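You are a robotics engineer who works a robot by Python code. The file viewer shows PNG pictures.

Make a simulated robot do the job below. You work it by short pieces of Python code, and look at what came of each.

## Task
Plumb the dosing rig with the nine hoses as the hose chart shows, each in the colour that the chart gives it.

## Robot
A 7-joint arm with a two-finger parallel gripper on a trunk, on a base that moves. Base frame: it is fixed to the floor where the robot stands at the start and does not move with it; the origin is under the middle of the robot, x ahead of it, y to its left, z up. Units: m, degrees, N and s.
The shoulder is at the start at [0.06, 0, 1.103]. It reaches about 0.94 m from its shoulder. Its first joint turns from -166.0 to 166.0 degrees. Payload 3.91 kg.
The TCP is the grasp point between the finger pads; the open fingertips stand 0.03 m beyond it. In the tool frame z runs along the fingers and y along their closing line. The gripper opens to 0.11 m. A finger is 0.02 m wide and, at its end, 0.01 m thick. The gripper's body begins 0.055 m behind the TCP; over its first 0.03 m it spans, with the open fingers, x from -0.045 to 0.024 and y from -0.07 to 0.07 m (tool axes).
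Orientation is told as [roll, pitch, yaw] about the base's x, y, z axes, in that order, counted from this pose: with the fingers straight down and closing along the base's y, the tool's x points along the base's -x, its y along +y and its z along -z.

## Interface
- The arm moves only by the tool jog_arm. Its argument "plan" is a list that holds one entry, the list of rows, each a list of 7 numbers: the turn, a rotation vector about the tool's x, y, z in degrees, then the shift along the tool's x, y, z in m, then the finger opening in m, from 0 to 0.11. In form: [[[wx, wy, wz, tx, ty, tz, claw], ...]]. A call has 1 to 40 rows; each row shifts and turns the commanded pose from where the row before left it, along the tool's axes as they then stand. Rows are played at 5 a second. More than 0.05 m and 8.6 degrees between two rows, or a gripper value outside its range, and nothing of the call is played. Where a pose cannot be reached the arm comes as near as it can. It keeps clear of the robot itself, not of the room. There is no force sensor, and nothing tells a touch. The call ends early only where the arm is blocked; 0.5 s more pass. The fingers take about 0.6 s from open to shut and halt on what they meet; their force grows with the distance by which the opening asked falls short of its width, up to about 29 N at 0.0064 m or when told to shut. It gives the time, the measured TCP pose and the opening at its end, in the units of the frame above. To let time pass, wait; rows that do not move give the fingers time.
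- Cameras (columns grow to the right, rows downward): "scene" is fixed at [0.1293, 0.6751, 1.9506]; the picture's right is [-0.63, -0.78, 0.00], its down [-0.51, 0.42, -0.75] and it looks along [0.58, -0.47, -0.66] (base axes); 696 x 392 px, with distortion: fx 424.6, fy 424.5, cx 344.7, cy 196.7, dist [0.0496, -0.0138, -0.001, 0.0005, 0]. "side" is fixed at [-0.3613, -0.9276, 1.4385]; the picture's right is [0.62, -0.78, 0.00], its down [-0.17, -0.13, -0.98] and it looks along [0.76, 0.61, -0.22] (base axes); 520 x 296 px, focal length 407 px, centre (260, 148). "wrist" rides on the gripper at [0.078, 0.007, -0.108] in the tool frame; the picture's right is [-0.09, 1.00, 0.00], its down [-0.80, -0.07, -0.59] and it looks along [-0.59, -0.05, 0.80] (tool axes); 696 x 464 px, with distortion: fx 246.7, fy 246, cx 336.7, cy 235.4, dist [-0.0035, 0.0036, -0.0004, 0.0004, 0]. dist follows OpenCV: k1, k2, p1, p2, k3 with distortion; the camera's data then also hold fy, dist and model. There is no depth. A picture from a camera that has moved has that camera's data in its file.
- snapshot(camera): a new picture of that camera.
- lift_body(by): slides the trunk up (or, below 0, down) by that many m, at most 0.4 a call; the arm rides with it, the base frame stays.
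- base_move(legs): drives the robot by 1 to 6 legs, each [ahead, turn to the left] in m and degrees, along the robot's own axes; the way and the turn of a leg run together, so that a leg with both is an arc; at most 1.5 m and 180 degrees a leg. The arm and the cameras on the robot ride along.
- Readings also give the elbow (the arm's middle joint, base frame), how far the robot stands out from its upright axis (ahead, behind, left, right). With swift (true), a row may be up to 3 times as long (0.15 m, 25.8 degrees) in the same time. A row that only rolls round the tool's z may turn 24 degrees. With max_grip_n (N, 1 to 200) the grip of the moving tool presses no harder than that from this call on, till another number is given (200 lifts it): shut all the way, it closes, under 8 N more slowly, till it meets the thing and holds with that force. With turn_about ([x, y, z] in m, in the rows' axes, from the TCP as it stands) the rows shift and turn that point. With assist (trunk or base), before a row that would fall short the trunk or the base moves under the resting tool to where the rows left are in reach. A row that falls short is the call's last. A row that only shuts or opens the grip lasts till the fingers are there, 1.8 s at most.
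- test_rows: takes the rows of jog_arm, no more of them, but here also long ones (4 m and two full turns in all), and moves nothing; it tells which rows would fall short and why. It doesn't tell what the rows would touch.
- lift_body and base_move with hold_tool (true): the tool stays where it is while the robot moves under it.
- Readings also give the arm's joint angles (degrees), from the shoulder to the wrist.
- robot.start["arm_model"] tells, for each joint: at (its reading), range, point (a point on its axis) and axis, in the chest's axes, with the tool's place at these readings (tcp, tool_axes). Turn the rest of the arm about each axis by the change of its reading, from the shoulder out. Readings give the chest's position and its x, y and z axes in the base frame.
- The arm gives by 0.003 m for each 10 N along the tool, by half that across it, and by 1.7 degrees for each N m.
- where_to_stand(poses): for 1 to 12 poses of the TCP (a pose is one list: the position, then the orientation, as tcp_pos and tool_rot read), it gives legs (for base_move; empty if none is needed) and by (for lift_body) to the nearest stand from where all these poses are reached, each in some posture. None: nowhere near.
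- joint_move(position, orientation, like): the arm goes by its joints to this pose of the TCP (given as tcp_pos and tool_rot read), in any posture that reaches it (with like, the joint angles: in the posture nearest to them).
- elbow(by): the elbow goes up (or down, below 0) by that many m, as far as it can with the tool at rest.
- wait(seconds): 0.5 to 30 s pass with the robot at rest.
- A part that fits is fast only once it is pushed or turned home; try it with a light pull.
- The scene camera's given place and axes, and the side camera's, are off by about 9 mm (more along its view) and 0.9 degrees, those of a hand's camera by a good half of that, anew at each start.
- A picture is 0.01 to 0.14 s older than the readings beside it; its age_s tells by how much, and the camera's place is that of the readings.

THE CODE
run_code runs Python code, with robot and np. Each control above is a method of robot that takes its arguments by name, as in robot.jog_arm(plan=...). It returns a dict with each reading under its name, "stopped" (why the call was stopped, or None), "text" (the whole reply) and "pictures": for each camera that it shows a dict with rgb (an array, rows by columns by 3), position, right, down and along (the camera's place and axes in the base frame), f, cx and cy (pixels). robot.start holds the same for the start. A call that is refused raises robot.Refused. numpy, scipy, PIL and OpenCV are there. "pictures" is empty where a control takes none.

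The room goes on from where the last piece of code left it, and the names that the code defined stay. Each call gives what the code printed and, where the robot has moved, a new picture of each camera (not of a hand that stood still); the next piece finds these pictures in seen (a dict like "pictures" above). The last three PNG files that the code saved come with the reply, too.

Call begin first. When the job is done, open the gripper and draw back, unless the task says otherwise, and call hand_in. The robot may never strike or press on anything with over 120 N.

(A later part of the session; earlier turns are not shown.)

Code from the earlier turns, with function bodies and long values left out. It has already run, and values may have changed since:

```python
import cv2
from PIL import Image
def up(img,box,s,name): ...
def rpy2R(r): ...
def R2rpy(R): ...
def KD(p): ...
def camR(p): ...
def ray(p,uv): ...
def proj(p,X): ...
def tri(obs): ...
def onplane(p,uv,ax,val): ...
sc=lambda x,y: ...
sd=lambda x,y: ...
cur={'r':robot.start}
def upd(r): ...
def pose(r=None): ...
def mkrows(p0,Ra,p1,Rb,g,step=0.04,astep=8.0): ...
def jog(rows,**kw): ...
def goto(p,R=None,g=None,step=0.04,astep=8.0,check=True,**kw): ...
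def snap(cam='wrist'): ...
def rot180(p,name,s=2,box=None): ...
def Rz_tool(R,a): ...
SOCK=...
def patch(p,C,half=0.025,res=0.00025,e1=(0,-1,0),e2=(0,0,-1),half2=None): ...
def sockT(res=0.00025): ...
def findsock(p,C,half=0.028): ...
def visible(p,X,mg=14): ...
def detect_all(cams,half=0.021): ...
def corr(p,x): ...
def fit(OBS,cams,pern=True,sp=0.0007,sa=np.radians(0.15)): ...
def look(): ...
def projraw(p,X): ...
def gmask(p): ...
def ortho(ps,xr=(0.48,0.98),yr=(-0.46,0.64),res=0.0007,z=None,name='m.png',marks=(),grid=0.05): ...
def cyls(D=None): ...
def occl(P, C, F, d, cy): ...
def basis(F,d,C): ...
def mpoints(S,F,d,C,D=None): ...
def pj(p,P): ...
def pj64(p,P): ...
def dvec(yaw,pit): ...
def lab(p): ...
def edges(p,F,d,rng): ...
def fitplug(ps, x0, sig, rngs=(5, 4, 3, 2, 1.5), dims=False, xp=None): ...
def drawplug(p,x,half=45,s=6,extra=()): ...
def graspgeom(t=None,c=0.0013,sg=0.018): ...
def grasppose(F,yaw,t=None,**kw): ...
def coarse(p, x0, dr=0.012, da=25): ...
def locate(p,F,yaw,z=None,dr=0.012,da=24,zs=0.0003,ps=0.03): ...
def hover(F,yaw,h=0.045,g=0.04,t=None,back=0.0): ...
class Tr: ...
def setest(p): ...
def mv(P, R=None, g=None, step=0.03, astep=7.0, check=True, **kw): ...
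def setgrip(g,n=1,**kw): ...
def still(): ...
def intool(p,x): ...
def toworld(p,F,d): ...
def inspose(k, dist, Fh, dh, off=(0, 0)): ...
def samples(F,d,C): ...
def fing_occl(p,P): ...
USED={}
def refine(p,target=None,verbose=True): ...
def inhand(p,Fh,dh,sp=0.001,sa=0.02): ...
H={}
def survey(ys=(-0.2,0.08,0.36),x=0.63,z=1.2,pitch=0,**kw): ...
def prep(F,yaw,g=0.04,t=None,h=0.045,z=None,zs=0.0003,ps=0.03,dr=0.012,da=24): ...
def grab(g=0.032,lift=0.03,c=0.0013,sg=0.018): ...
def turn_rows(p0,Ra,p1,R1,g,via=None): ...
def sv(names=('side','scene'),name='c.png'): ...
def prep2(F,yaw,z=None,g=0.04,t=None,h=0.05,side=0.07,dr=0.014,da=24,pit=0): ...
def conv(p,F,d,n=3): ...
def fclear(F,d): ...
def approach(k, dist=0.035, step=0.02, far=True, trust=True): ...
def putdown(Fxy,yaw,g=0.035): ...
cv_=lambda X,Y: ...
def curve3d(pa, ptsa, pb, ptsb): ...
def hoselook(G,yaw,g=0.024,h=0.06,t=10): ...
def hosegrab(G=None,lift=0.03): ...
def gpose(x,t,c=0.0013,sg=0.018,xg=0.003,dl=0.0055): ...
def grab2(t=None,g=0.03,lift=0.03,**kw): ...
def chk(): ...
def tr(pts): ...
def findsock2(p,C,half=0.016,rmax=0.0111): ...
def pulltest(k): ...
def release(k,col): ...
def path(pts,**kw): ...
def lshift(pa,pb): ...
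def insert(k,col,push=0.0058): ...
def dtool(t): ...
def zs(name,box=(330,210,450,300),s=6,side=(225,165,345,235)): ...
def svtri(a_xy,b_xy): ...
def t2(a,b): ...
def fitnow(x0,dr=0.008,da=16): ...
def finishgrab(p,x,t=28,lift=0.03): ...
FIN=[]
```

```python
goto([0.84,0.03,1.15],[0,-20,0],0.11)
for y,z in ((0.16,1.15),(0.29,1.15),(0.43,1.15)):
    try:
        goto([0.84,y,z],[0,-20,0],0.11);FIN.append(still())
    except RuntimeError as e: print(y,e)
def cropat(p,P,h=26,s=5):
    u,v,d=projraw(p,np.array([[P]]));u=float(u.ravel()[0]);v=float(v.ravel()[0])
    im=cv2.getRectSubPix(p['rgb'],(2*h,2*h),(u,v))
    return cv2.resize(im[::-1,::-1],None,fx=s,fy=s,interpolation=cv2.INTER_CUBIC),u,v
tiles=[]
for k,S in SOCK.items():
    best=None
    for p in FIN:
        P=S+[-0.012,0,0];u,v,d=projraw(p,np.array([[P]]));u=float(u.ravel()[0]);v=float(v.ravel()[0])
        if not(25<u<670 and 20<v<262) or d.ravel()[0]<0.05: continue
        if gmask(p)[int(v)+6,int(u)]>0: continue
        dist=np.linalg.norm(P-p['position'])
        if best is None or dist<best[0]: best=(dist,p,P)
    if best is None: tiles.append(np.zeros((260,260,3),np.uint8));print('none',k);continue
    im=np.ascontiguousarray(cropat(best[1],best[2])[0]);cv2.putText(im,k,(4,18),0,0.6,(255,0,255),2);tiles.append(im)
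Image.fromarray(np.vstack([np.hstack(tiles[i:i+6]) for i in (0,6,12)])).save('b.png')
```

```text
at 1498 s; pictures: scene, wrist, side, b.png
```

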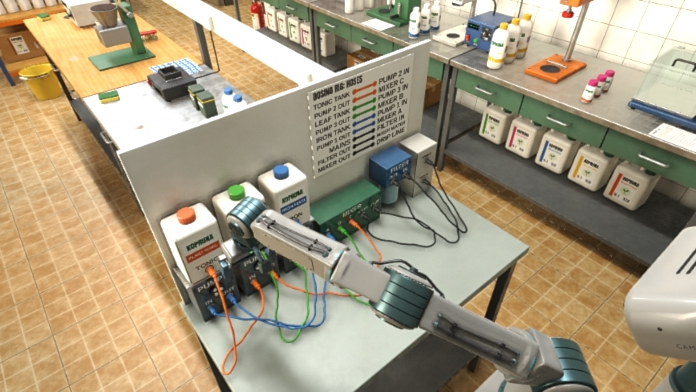

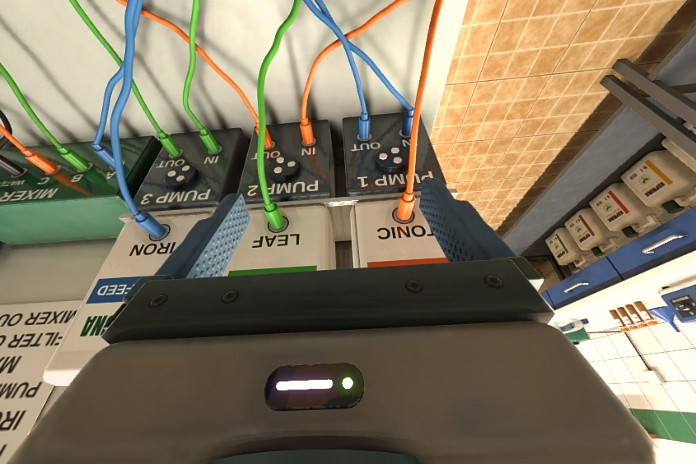

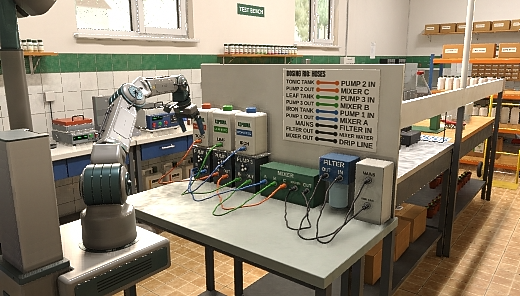

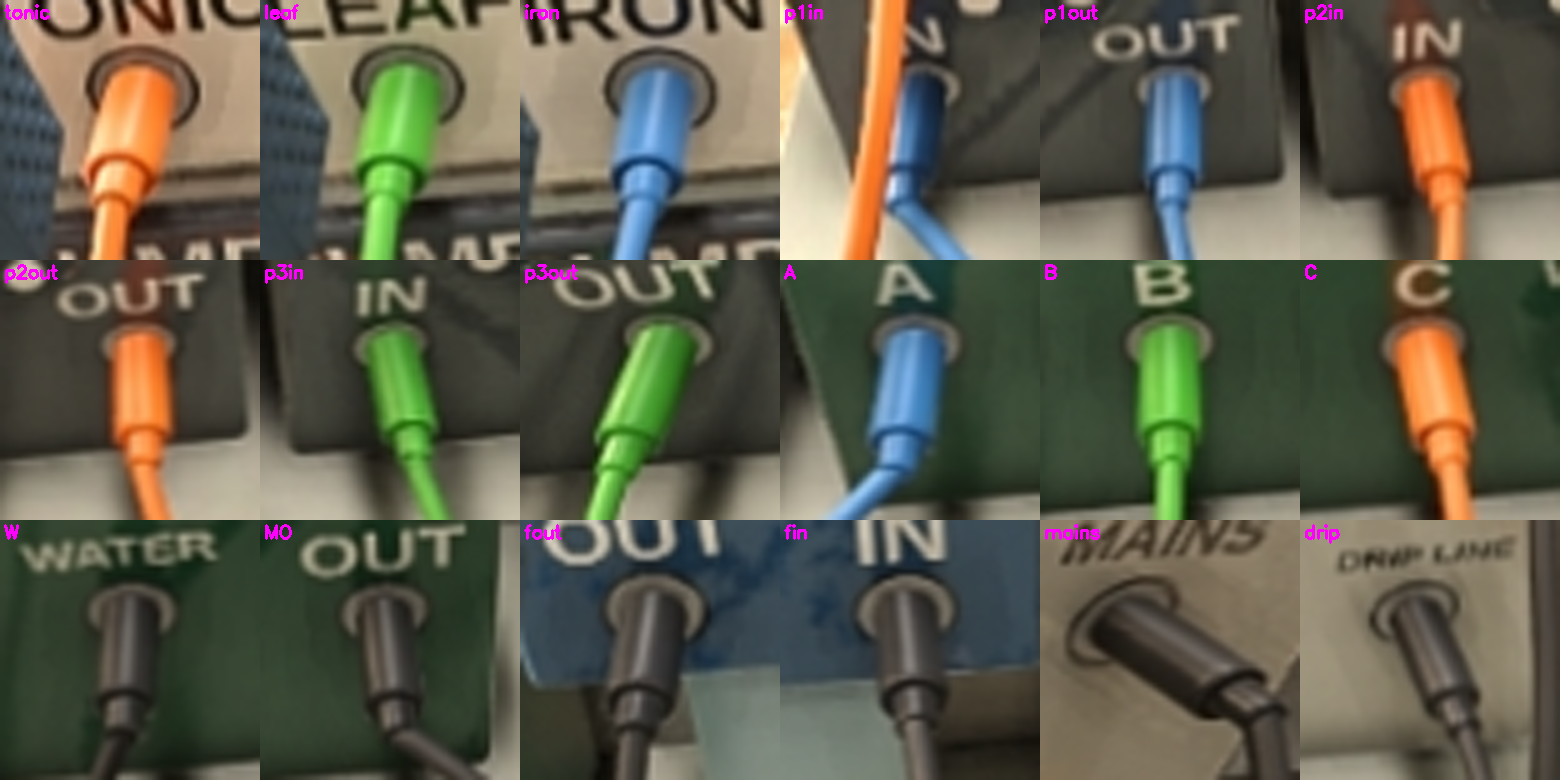

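```python
goto([0.72,0.36,1.22],[0,-10,0],0.11)
ps=[]
for y in (0.38,0.10,-0.20):
    goto([0.72,y,1.22],[0,-10,0],0.11);ps.append(still())
ortho(ps,xr=(0.52,1.0),yr=(-0.48,0.68),res=0.0008,name='m.png')
goto([0.70,-0.08,1.27],[0,-75,0],0.11);pc=still()
Image.fromarray(cv2.resize(pc['rgb'][::-1,::-1],None,fx=2,fy=2,interpolation=cv2.INTER_CUBIC)).save('a.png')
```

```text
at 1508 s; pictures: scene, wrist, side, m.png, a.png
```

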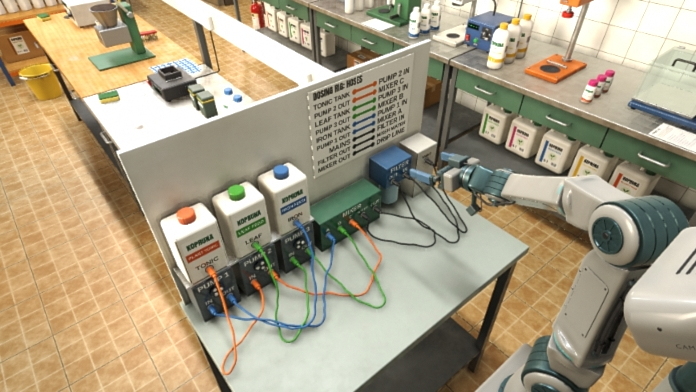

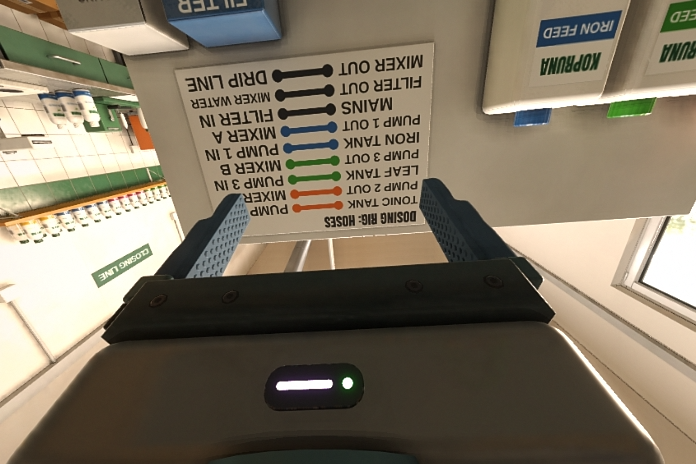

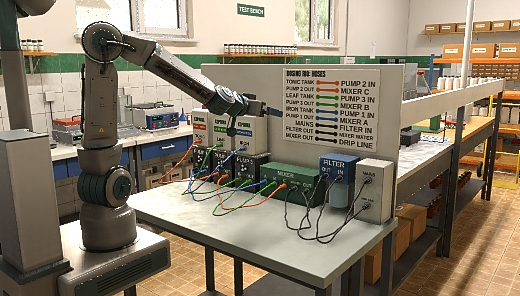

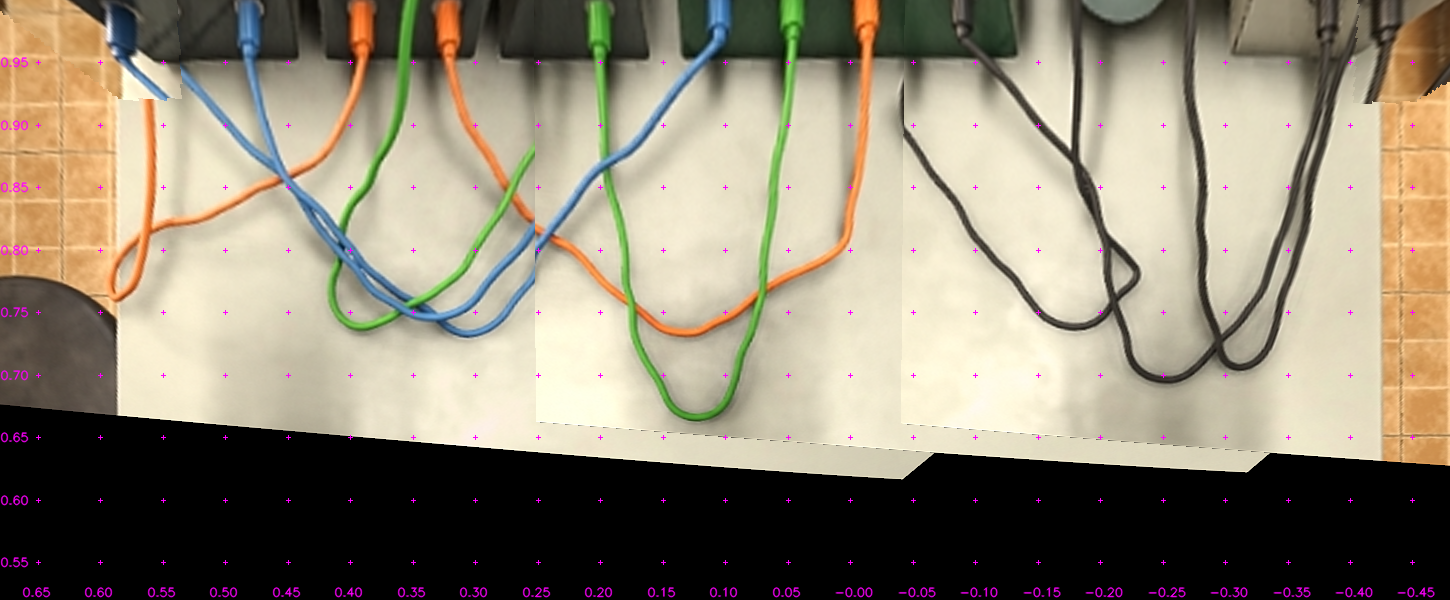

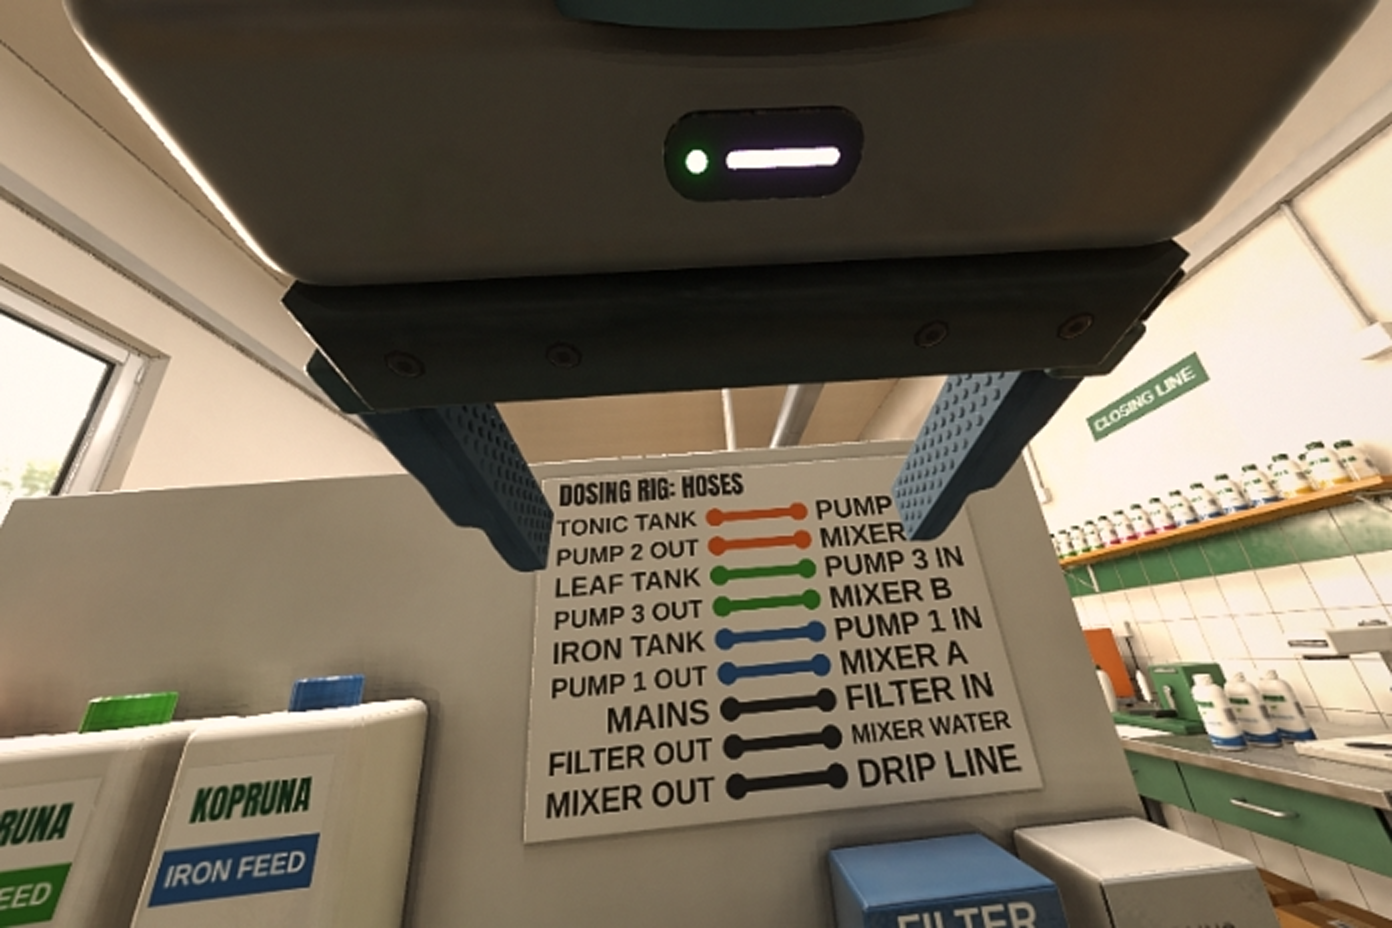

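```python
goto([0.70,0.0,1.22],[0,-10,0],0.11)
goto([0.72,0.33,1.20],[0,-10,0],0.11)
goto([0.77,0.36,1.14],[0,5,0],0.11);pb1=still()
Image.fromarray(cv2.resize(pb1['rgb'][:290][::-1,::-1],None,fx=2.2,fy=2.2,interpolation=cv2.INTER_CUBIC)).save('a.png')
goto([0.72,0.30,1.12],[0,-15,0],0.11);pb2=still()
Image.fromarray(cv2.resize(pb2['rgb'][:290][::-1,::-1],None,fx=2.2,fy=2.2,interpolation=cv2.INTER_CUBIC)).save('b.png')
```

```text
pose err [-0.0018 -0.0003 -0.0024] 0.33282562177680364
at 1517 s; pictures: scene, wrist, side, a.png, b.png
```

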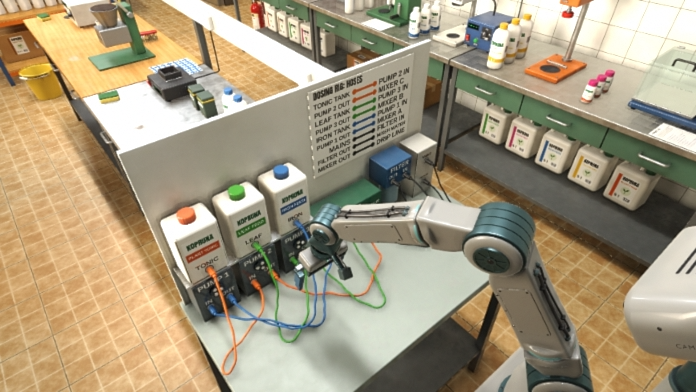

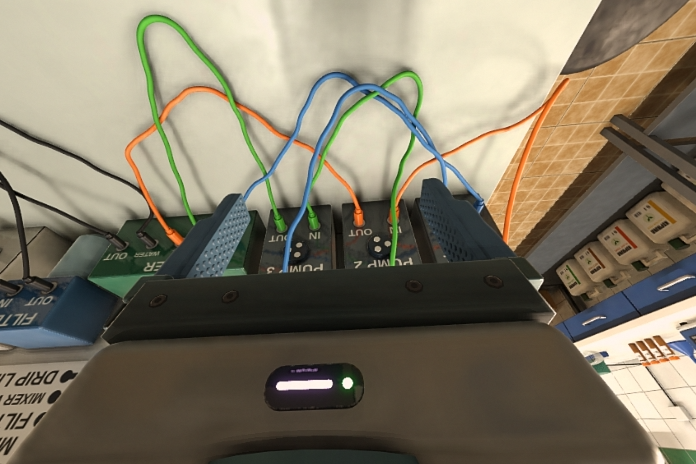

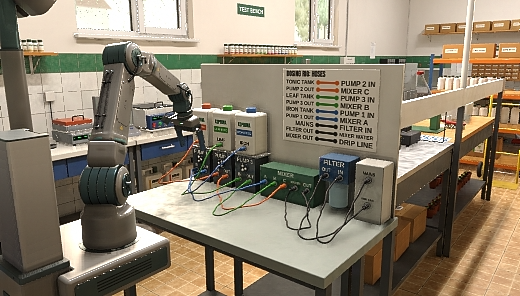

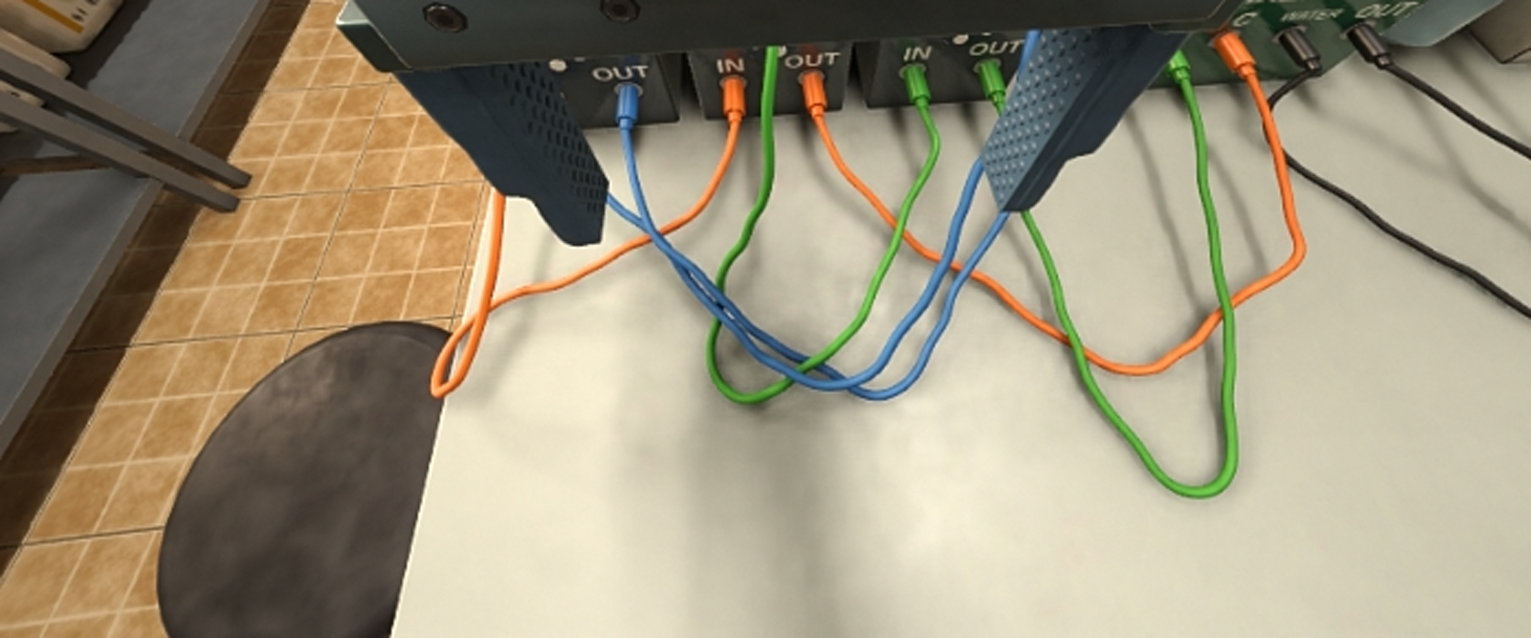

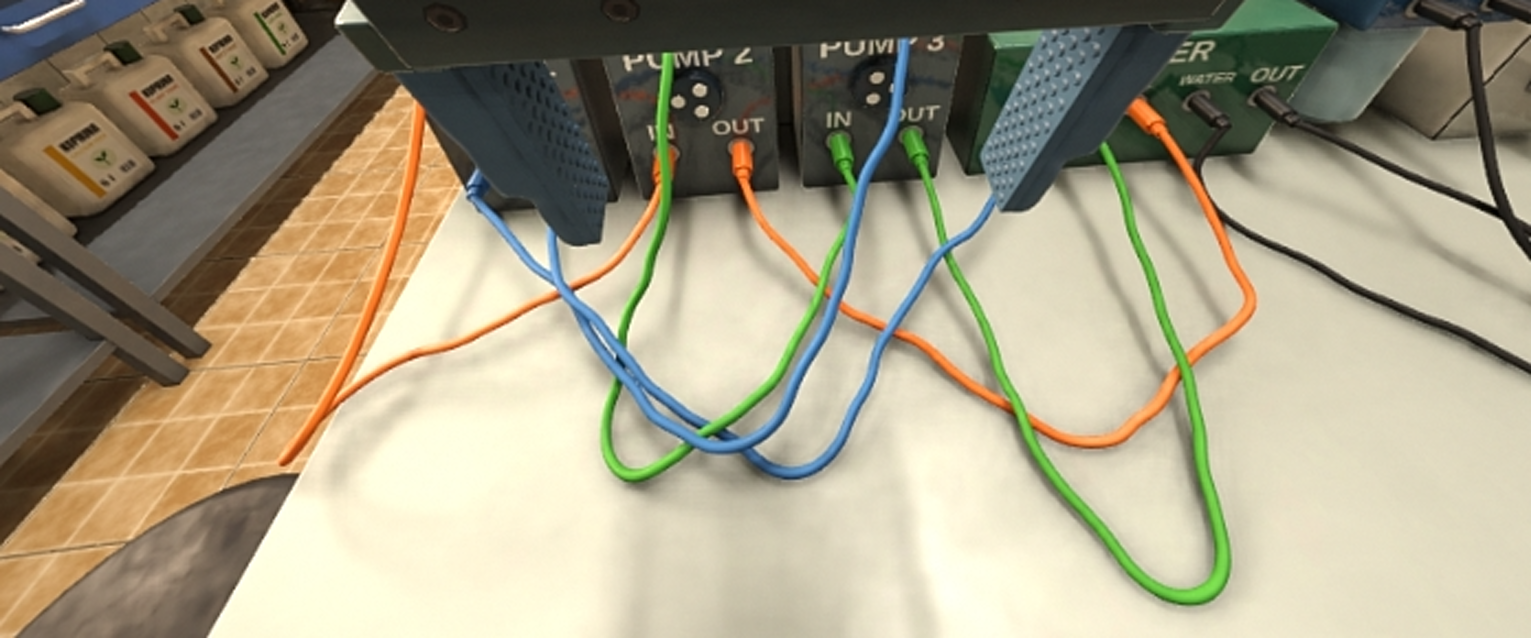

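```python
VB=[]
for P,o in (([0.72,0.41,1.03],[0,-25,0]),([0.73,0.46,1.02],[0,-20,-25])):
    try:
        goto(P,o,0.11);VB.append(still())
    except RuntimeError as e: print(e)
for p,n in zip(VB,'ab'):
    Image.fromarray(cv2.resize(p['rgb'][:280,120:560][::-1,::-1],None,fx=3.4,fy=3.4,interpolation=cv2.INTER_CUBIC)).save(n+'.png')
```

```text
at 1522 s; pictures: scene, wrist, side, a.png, b.png
```

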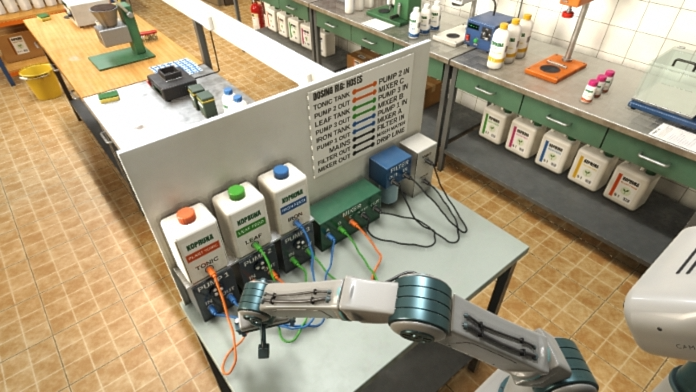

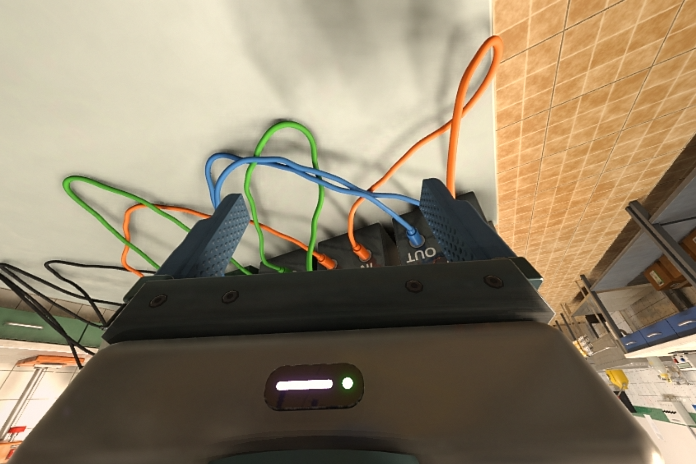

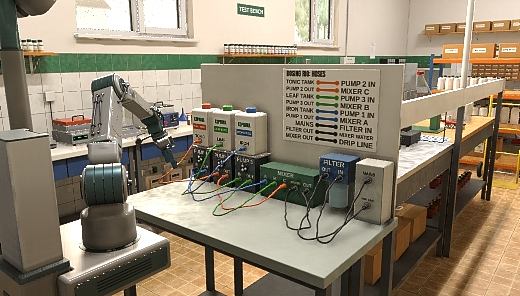

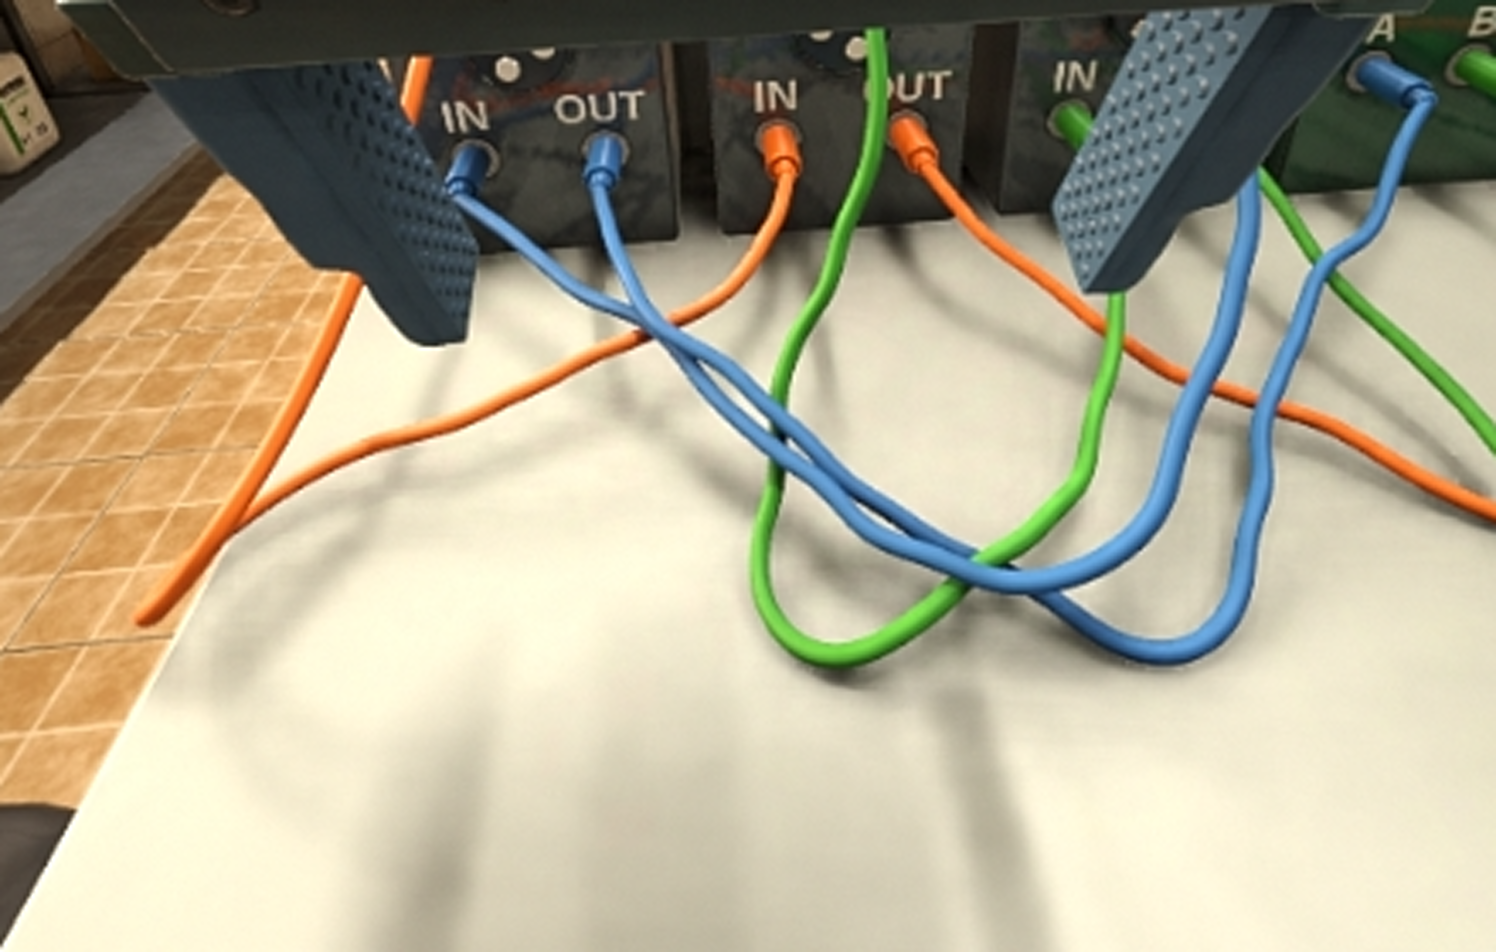

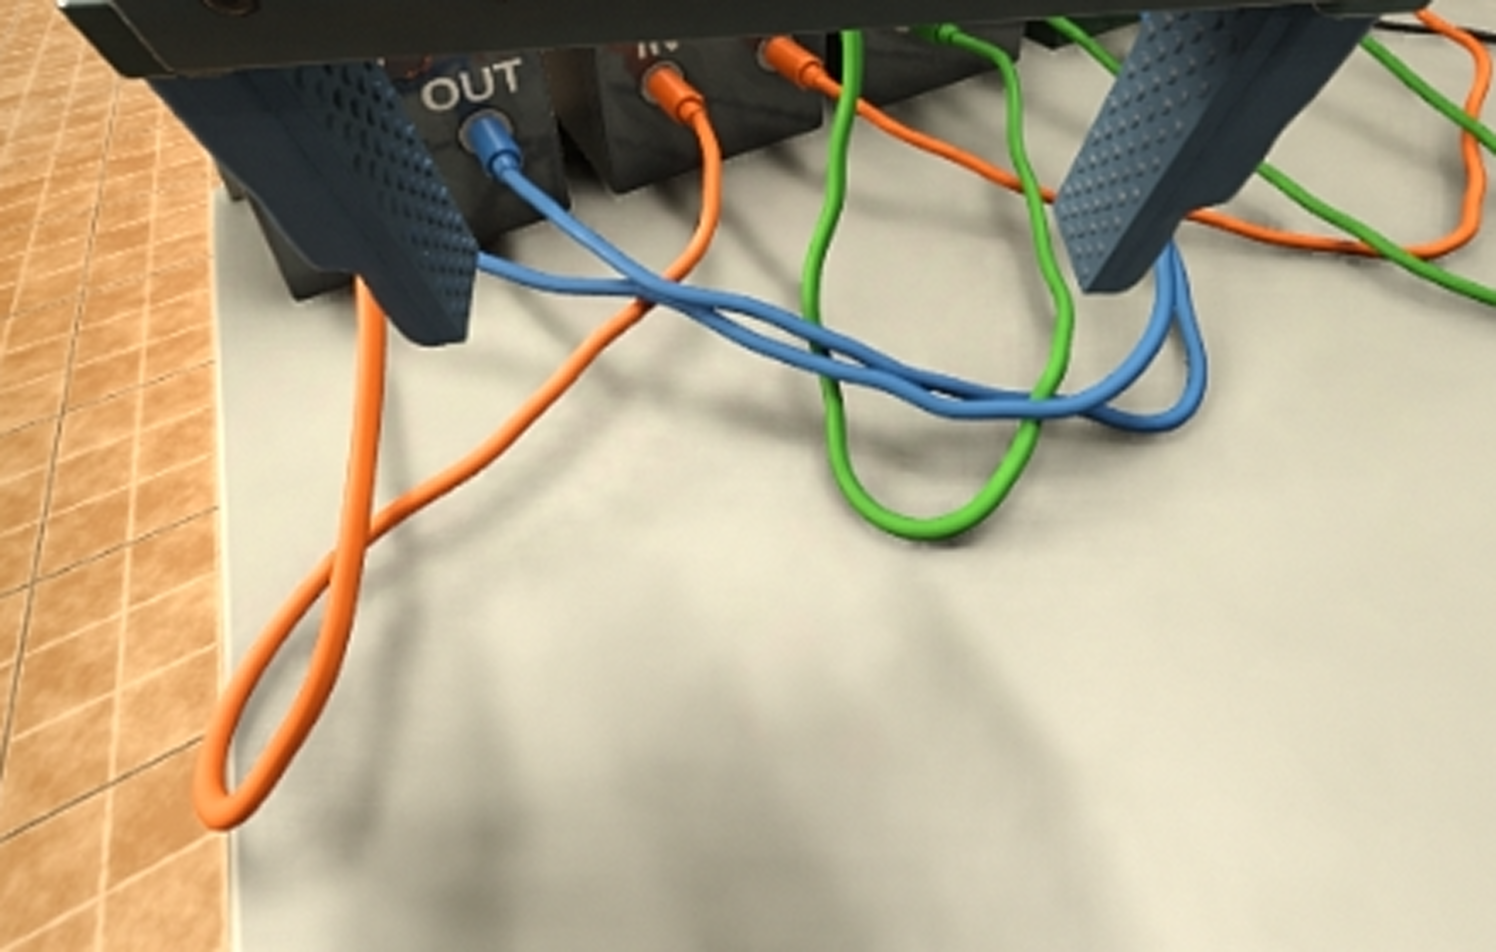

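```python
M=np.array([0.853,0.452,0.885])
for P,o in (([0.76,0.45,0.99],[0,-28,0]),([0.76,0.44,0.955],[0,-42,5])):
    try:
        goto([0.72,0.44,1.02],o,0.05);goto(P,o,0.05,step=0.02);VB.append(still())
    except RuntimeError as e: print(e)
goto([0.70,0.42,1.03],[0,-28,5],0.05)
Image.fromarray(np.vstack([np.hstack([cropat(p,M,40,9)[0] for p in VB[i:i+2]]) for i in (0,2)])).save('a.png')
```

```text
at 1529 s; pictures: scene, wrist, side, a.png
```

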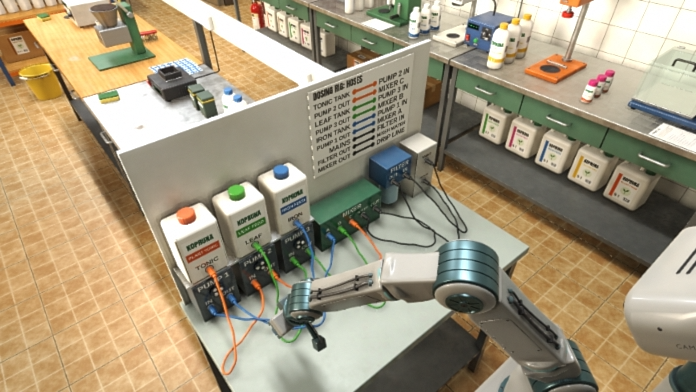

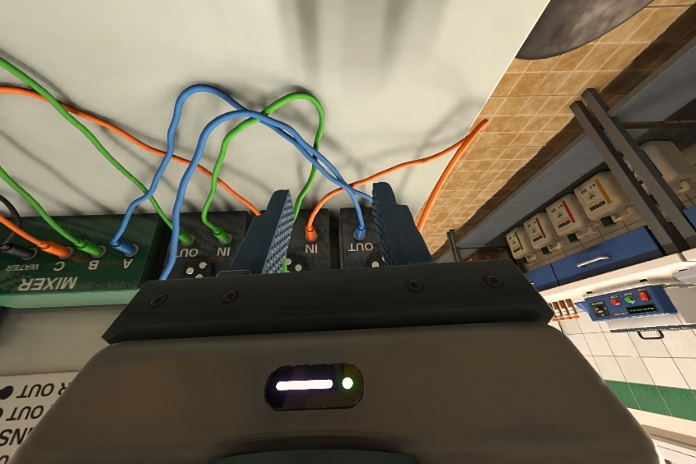

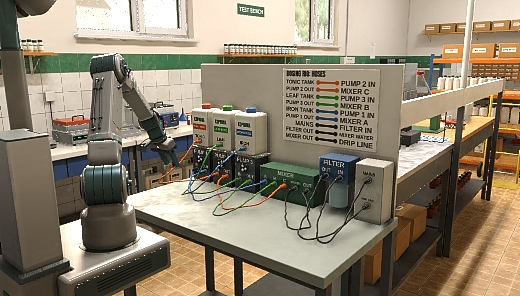

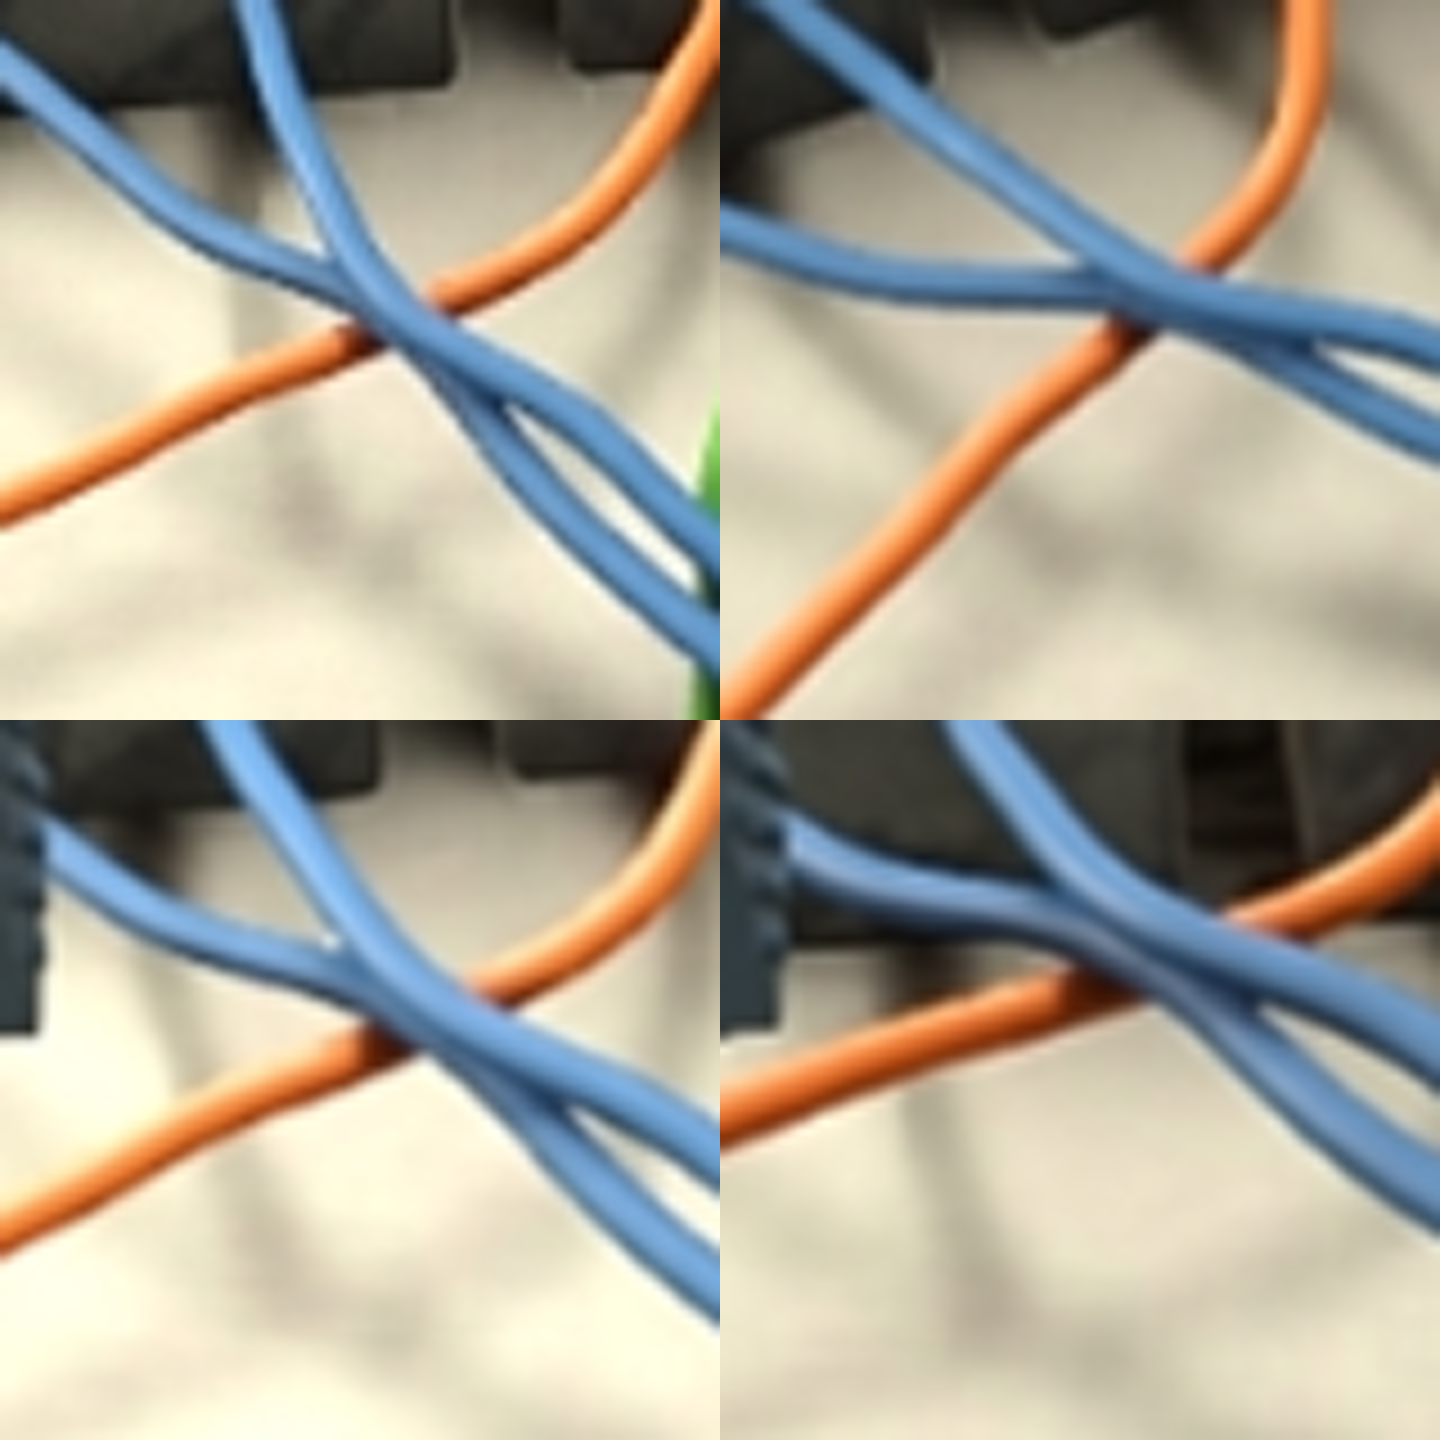

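```python
goto([0.68,0.36,1.12],[0,-15,0],0.11)
goto([0.68,-0.18,1.12],[0,-15,0],0.11)
VK=[]
goto([0.69,-0.20,1.06],[0,-18,0],0.11);VK.append(still())
goto([0.69,-0.16,1.06],[0,-15,-30],0.11);VK.append(still())
for p,n in zip(VK,'ab'):
    Image.fromarray(cv2.resize(p['rgb'][:290,80:600][::-1,::-1],None,fx=2.8,fy=2.8,interpolation=cv2.INTER_CUBIC)).save(n+'.png')
sv()
```

```text
pose err [-0.002  -0.0022  0.0032] 0.4913358277558172
at 1537 s; pictures: scene, wrist, side, a.png, b.png, c.png
```

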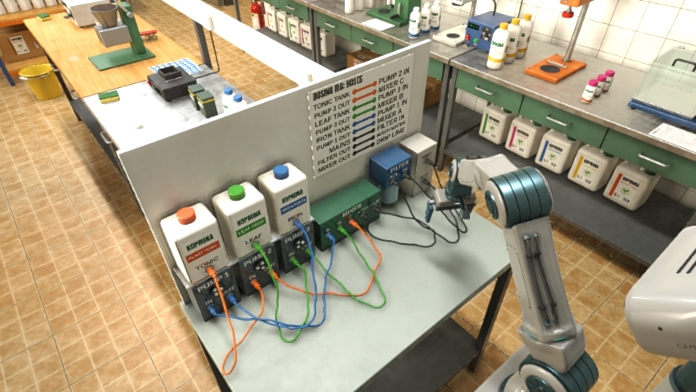

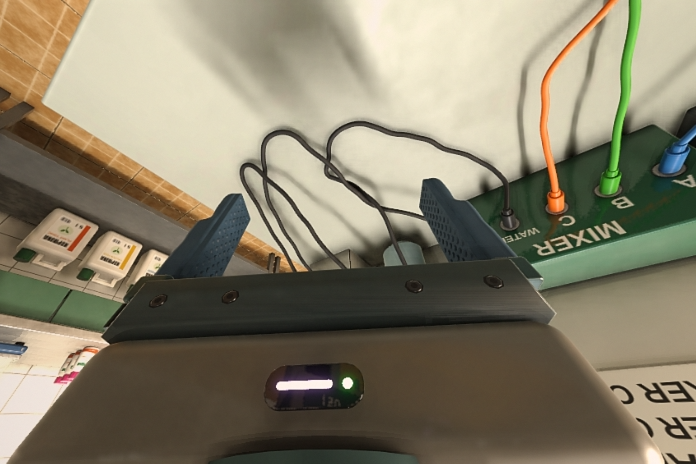

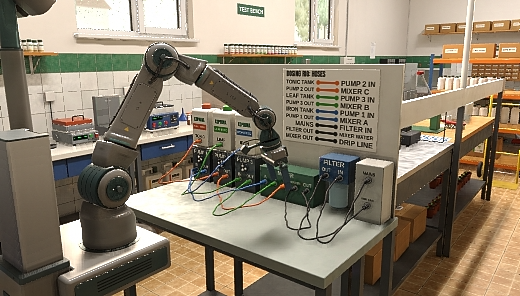

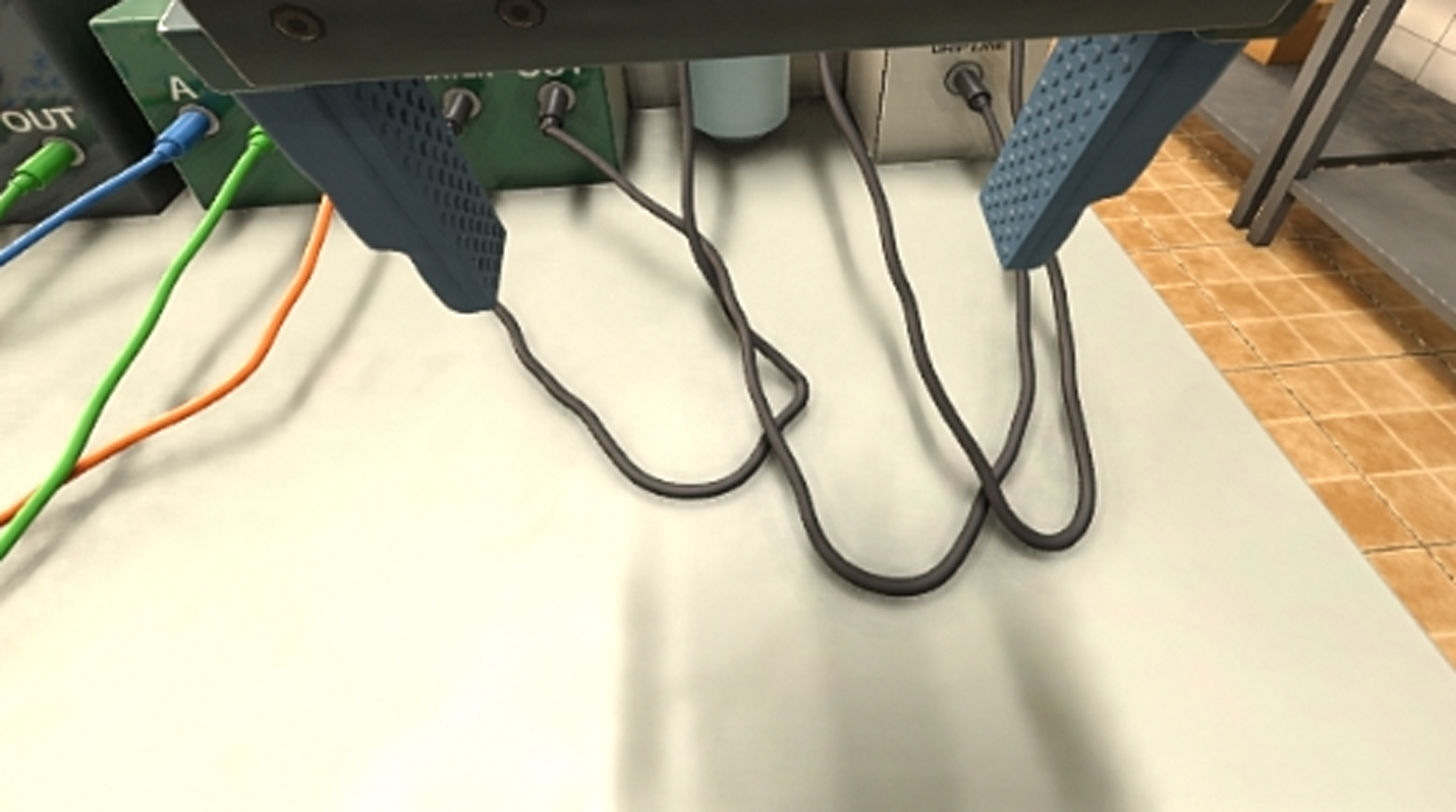

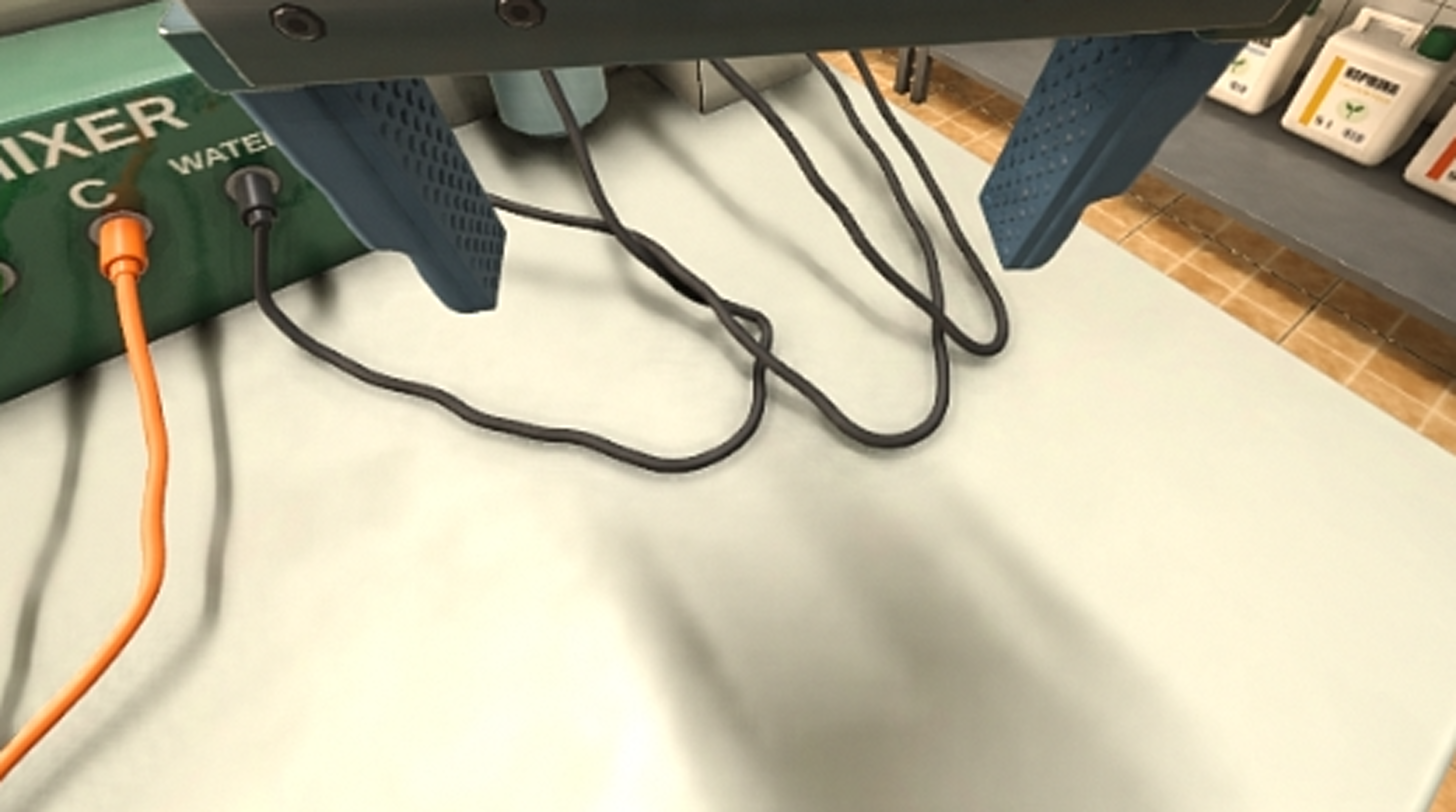

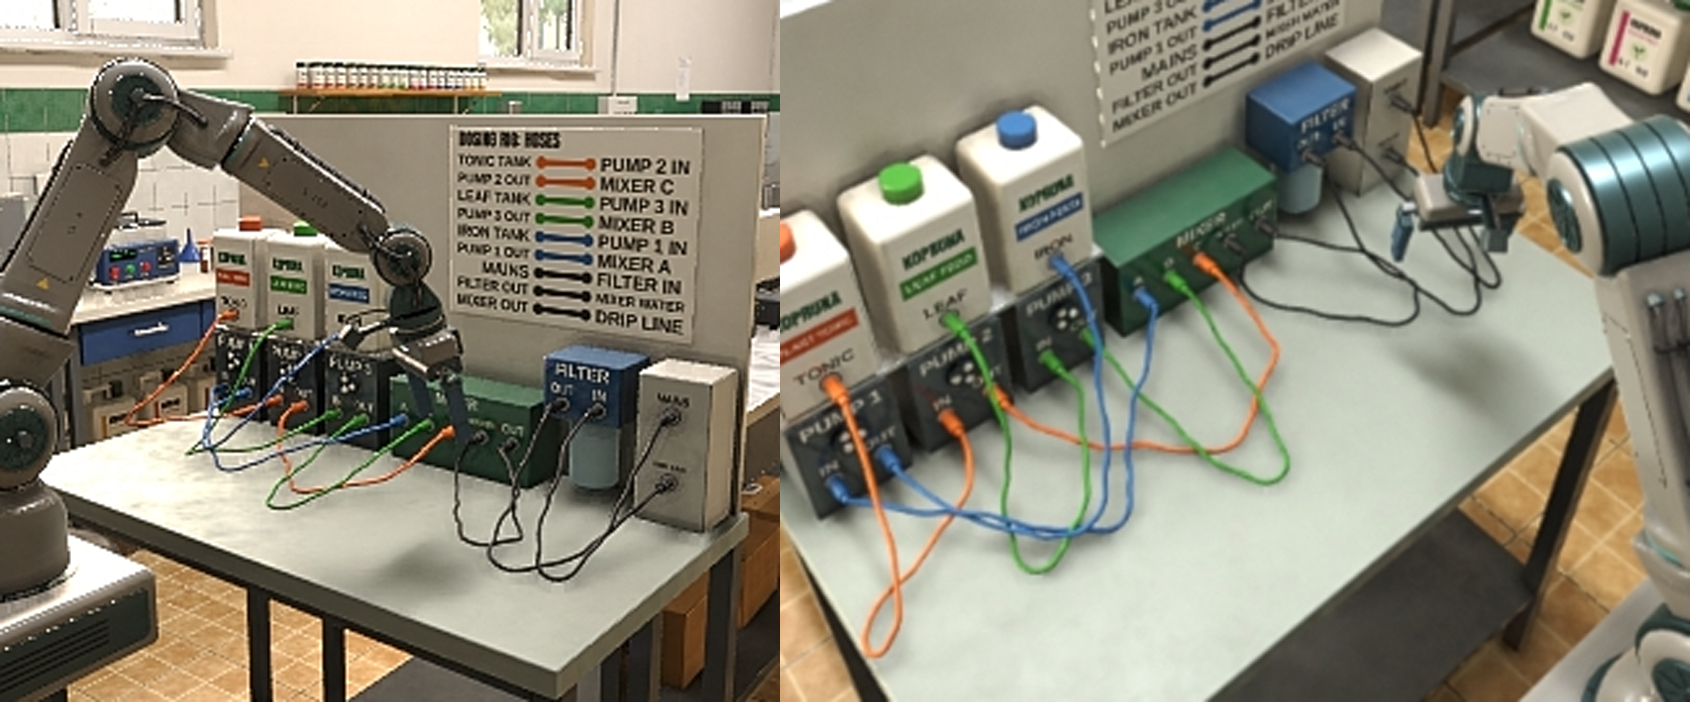

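```python
goto([0.74,-0.24,1.16],[0,-12,-10],0.11)
goto([0.79,-0.27,1.17],[0,-8,-10],0.11);pk=still()
Image.fromarray(cv2.resize(pk['rgb'][:290,80:600][::-1,::-1],None,fx=2.8,fy=2.8,interpolation=cv2.INTER_CUBIC)).save('a.png')
```

```text
at 1540 s; pictures: scene, wrist, side, a.png
```

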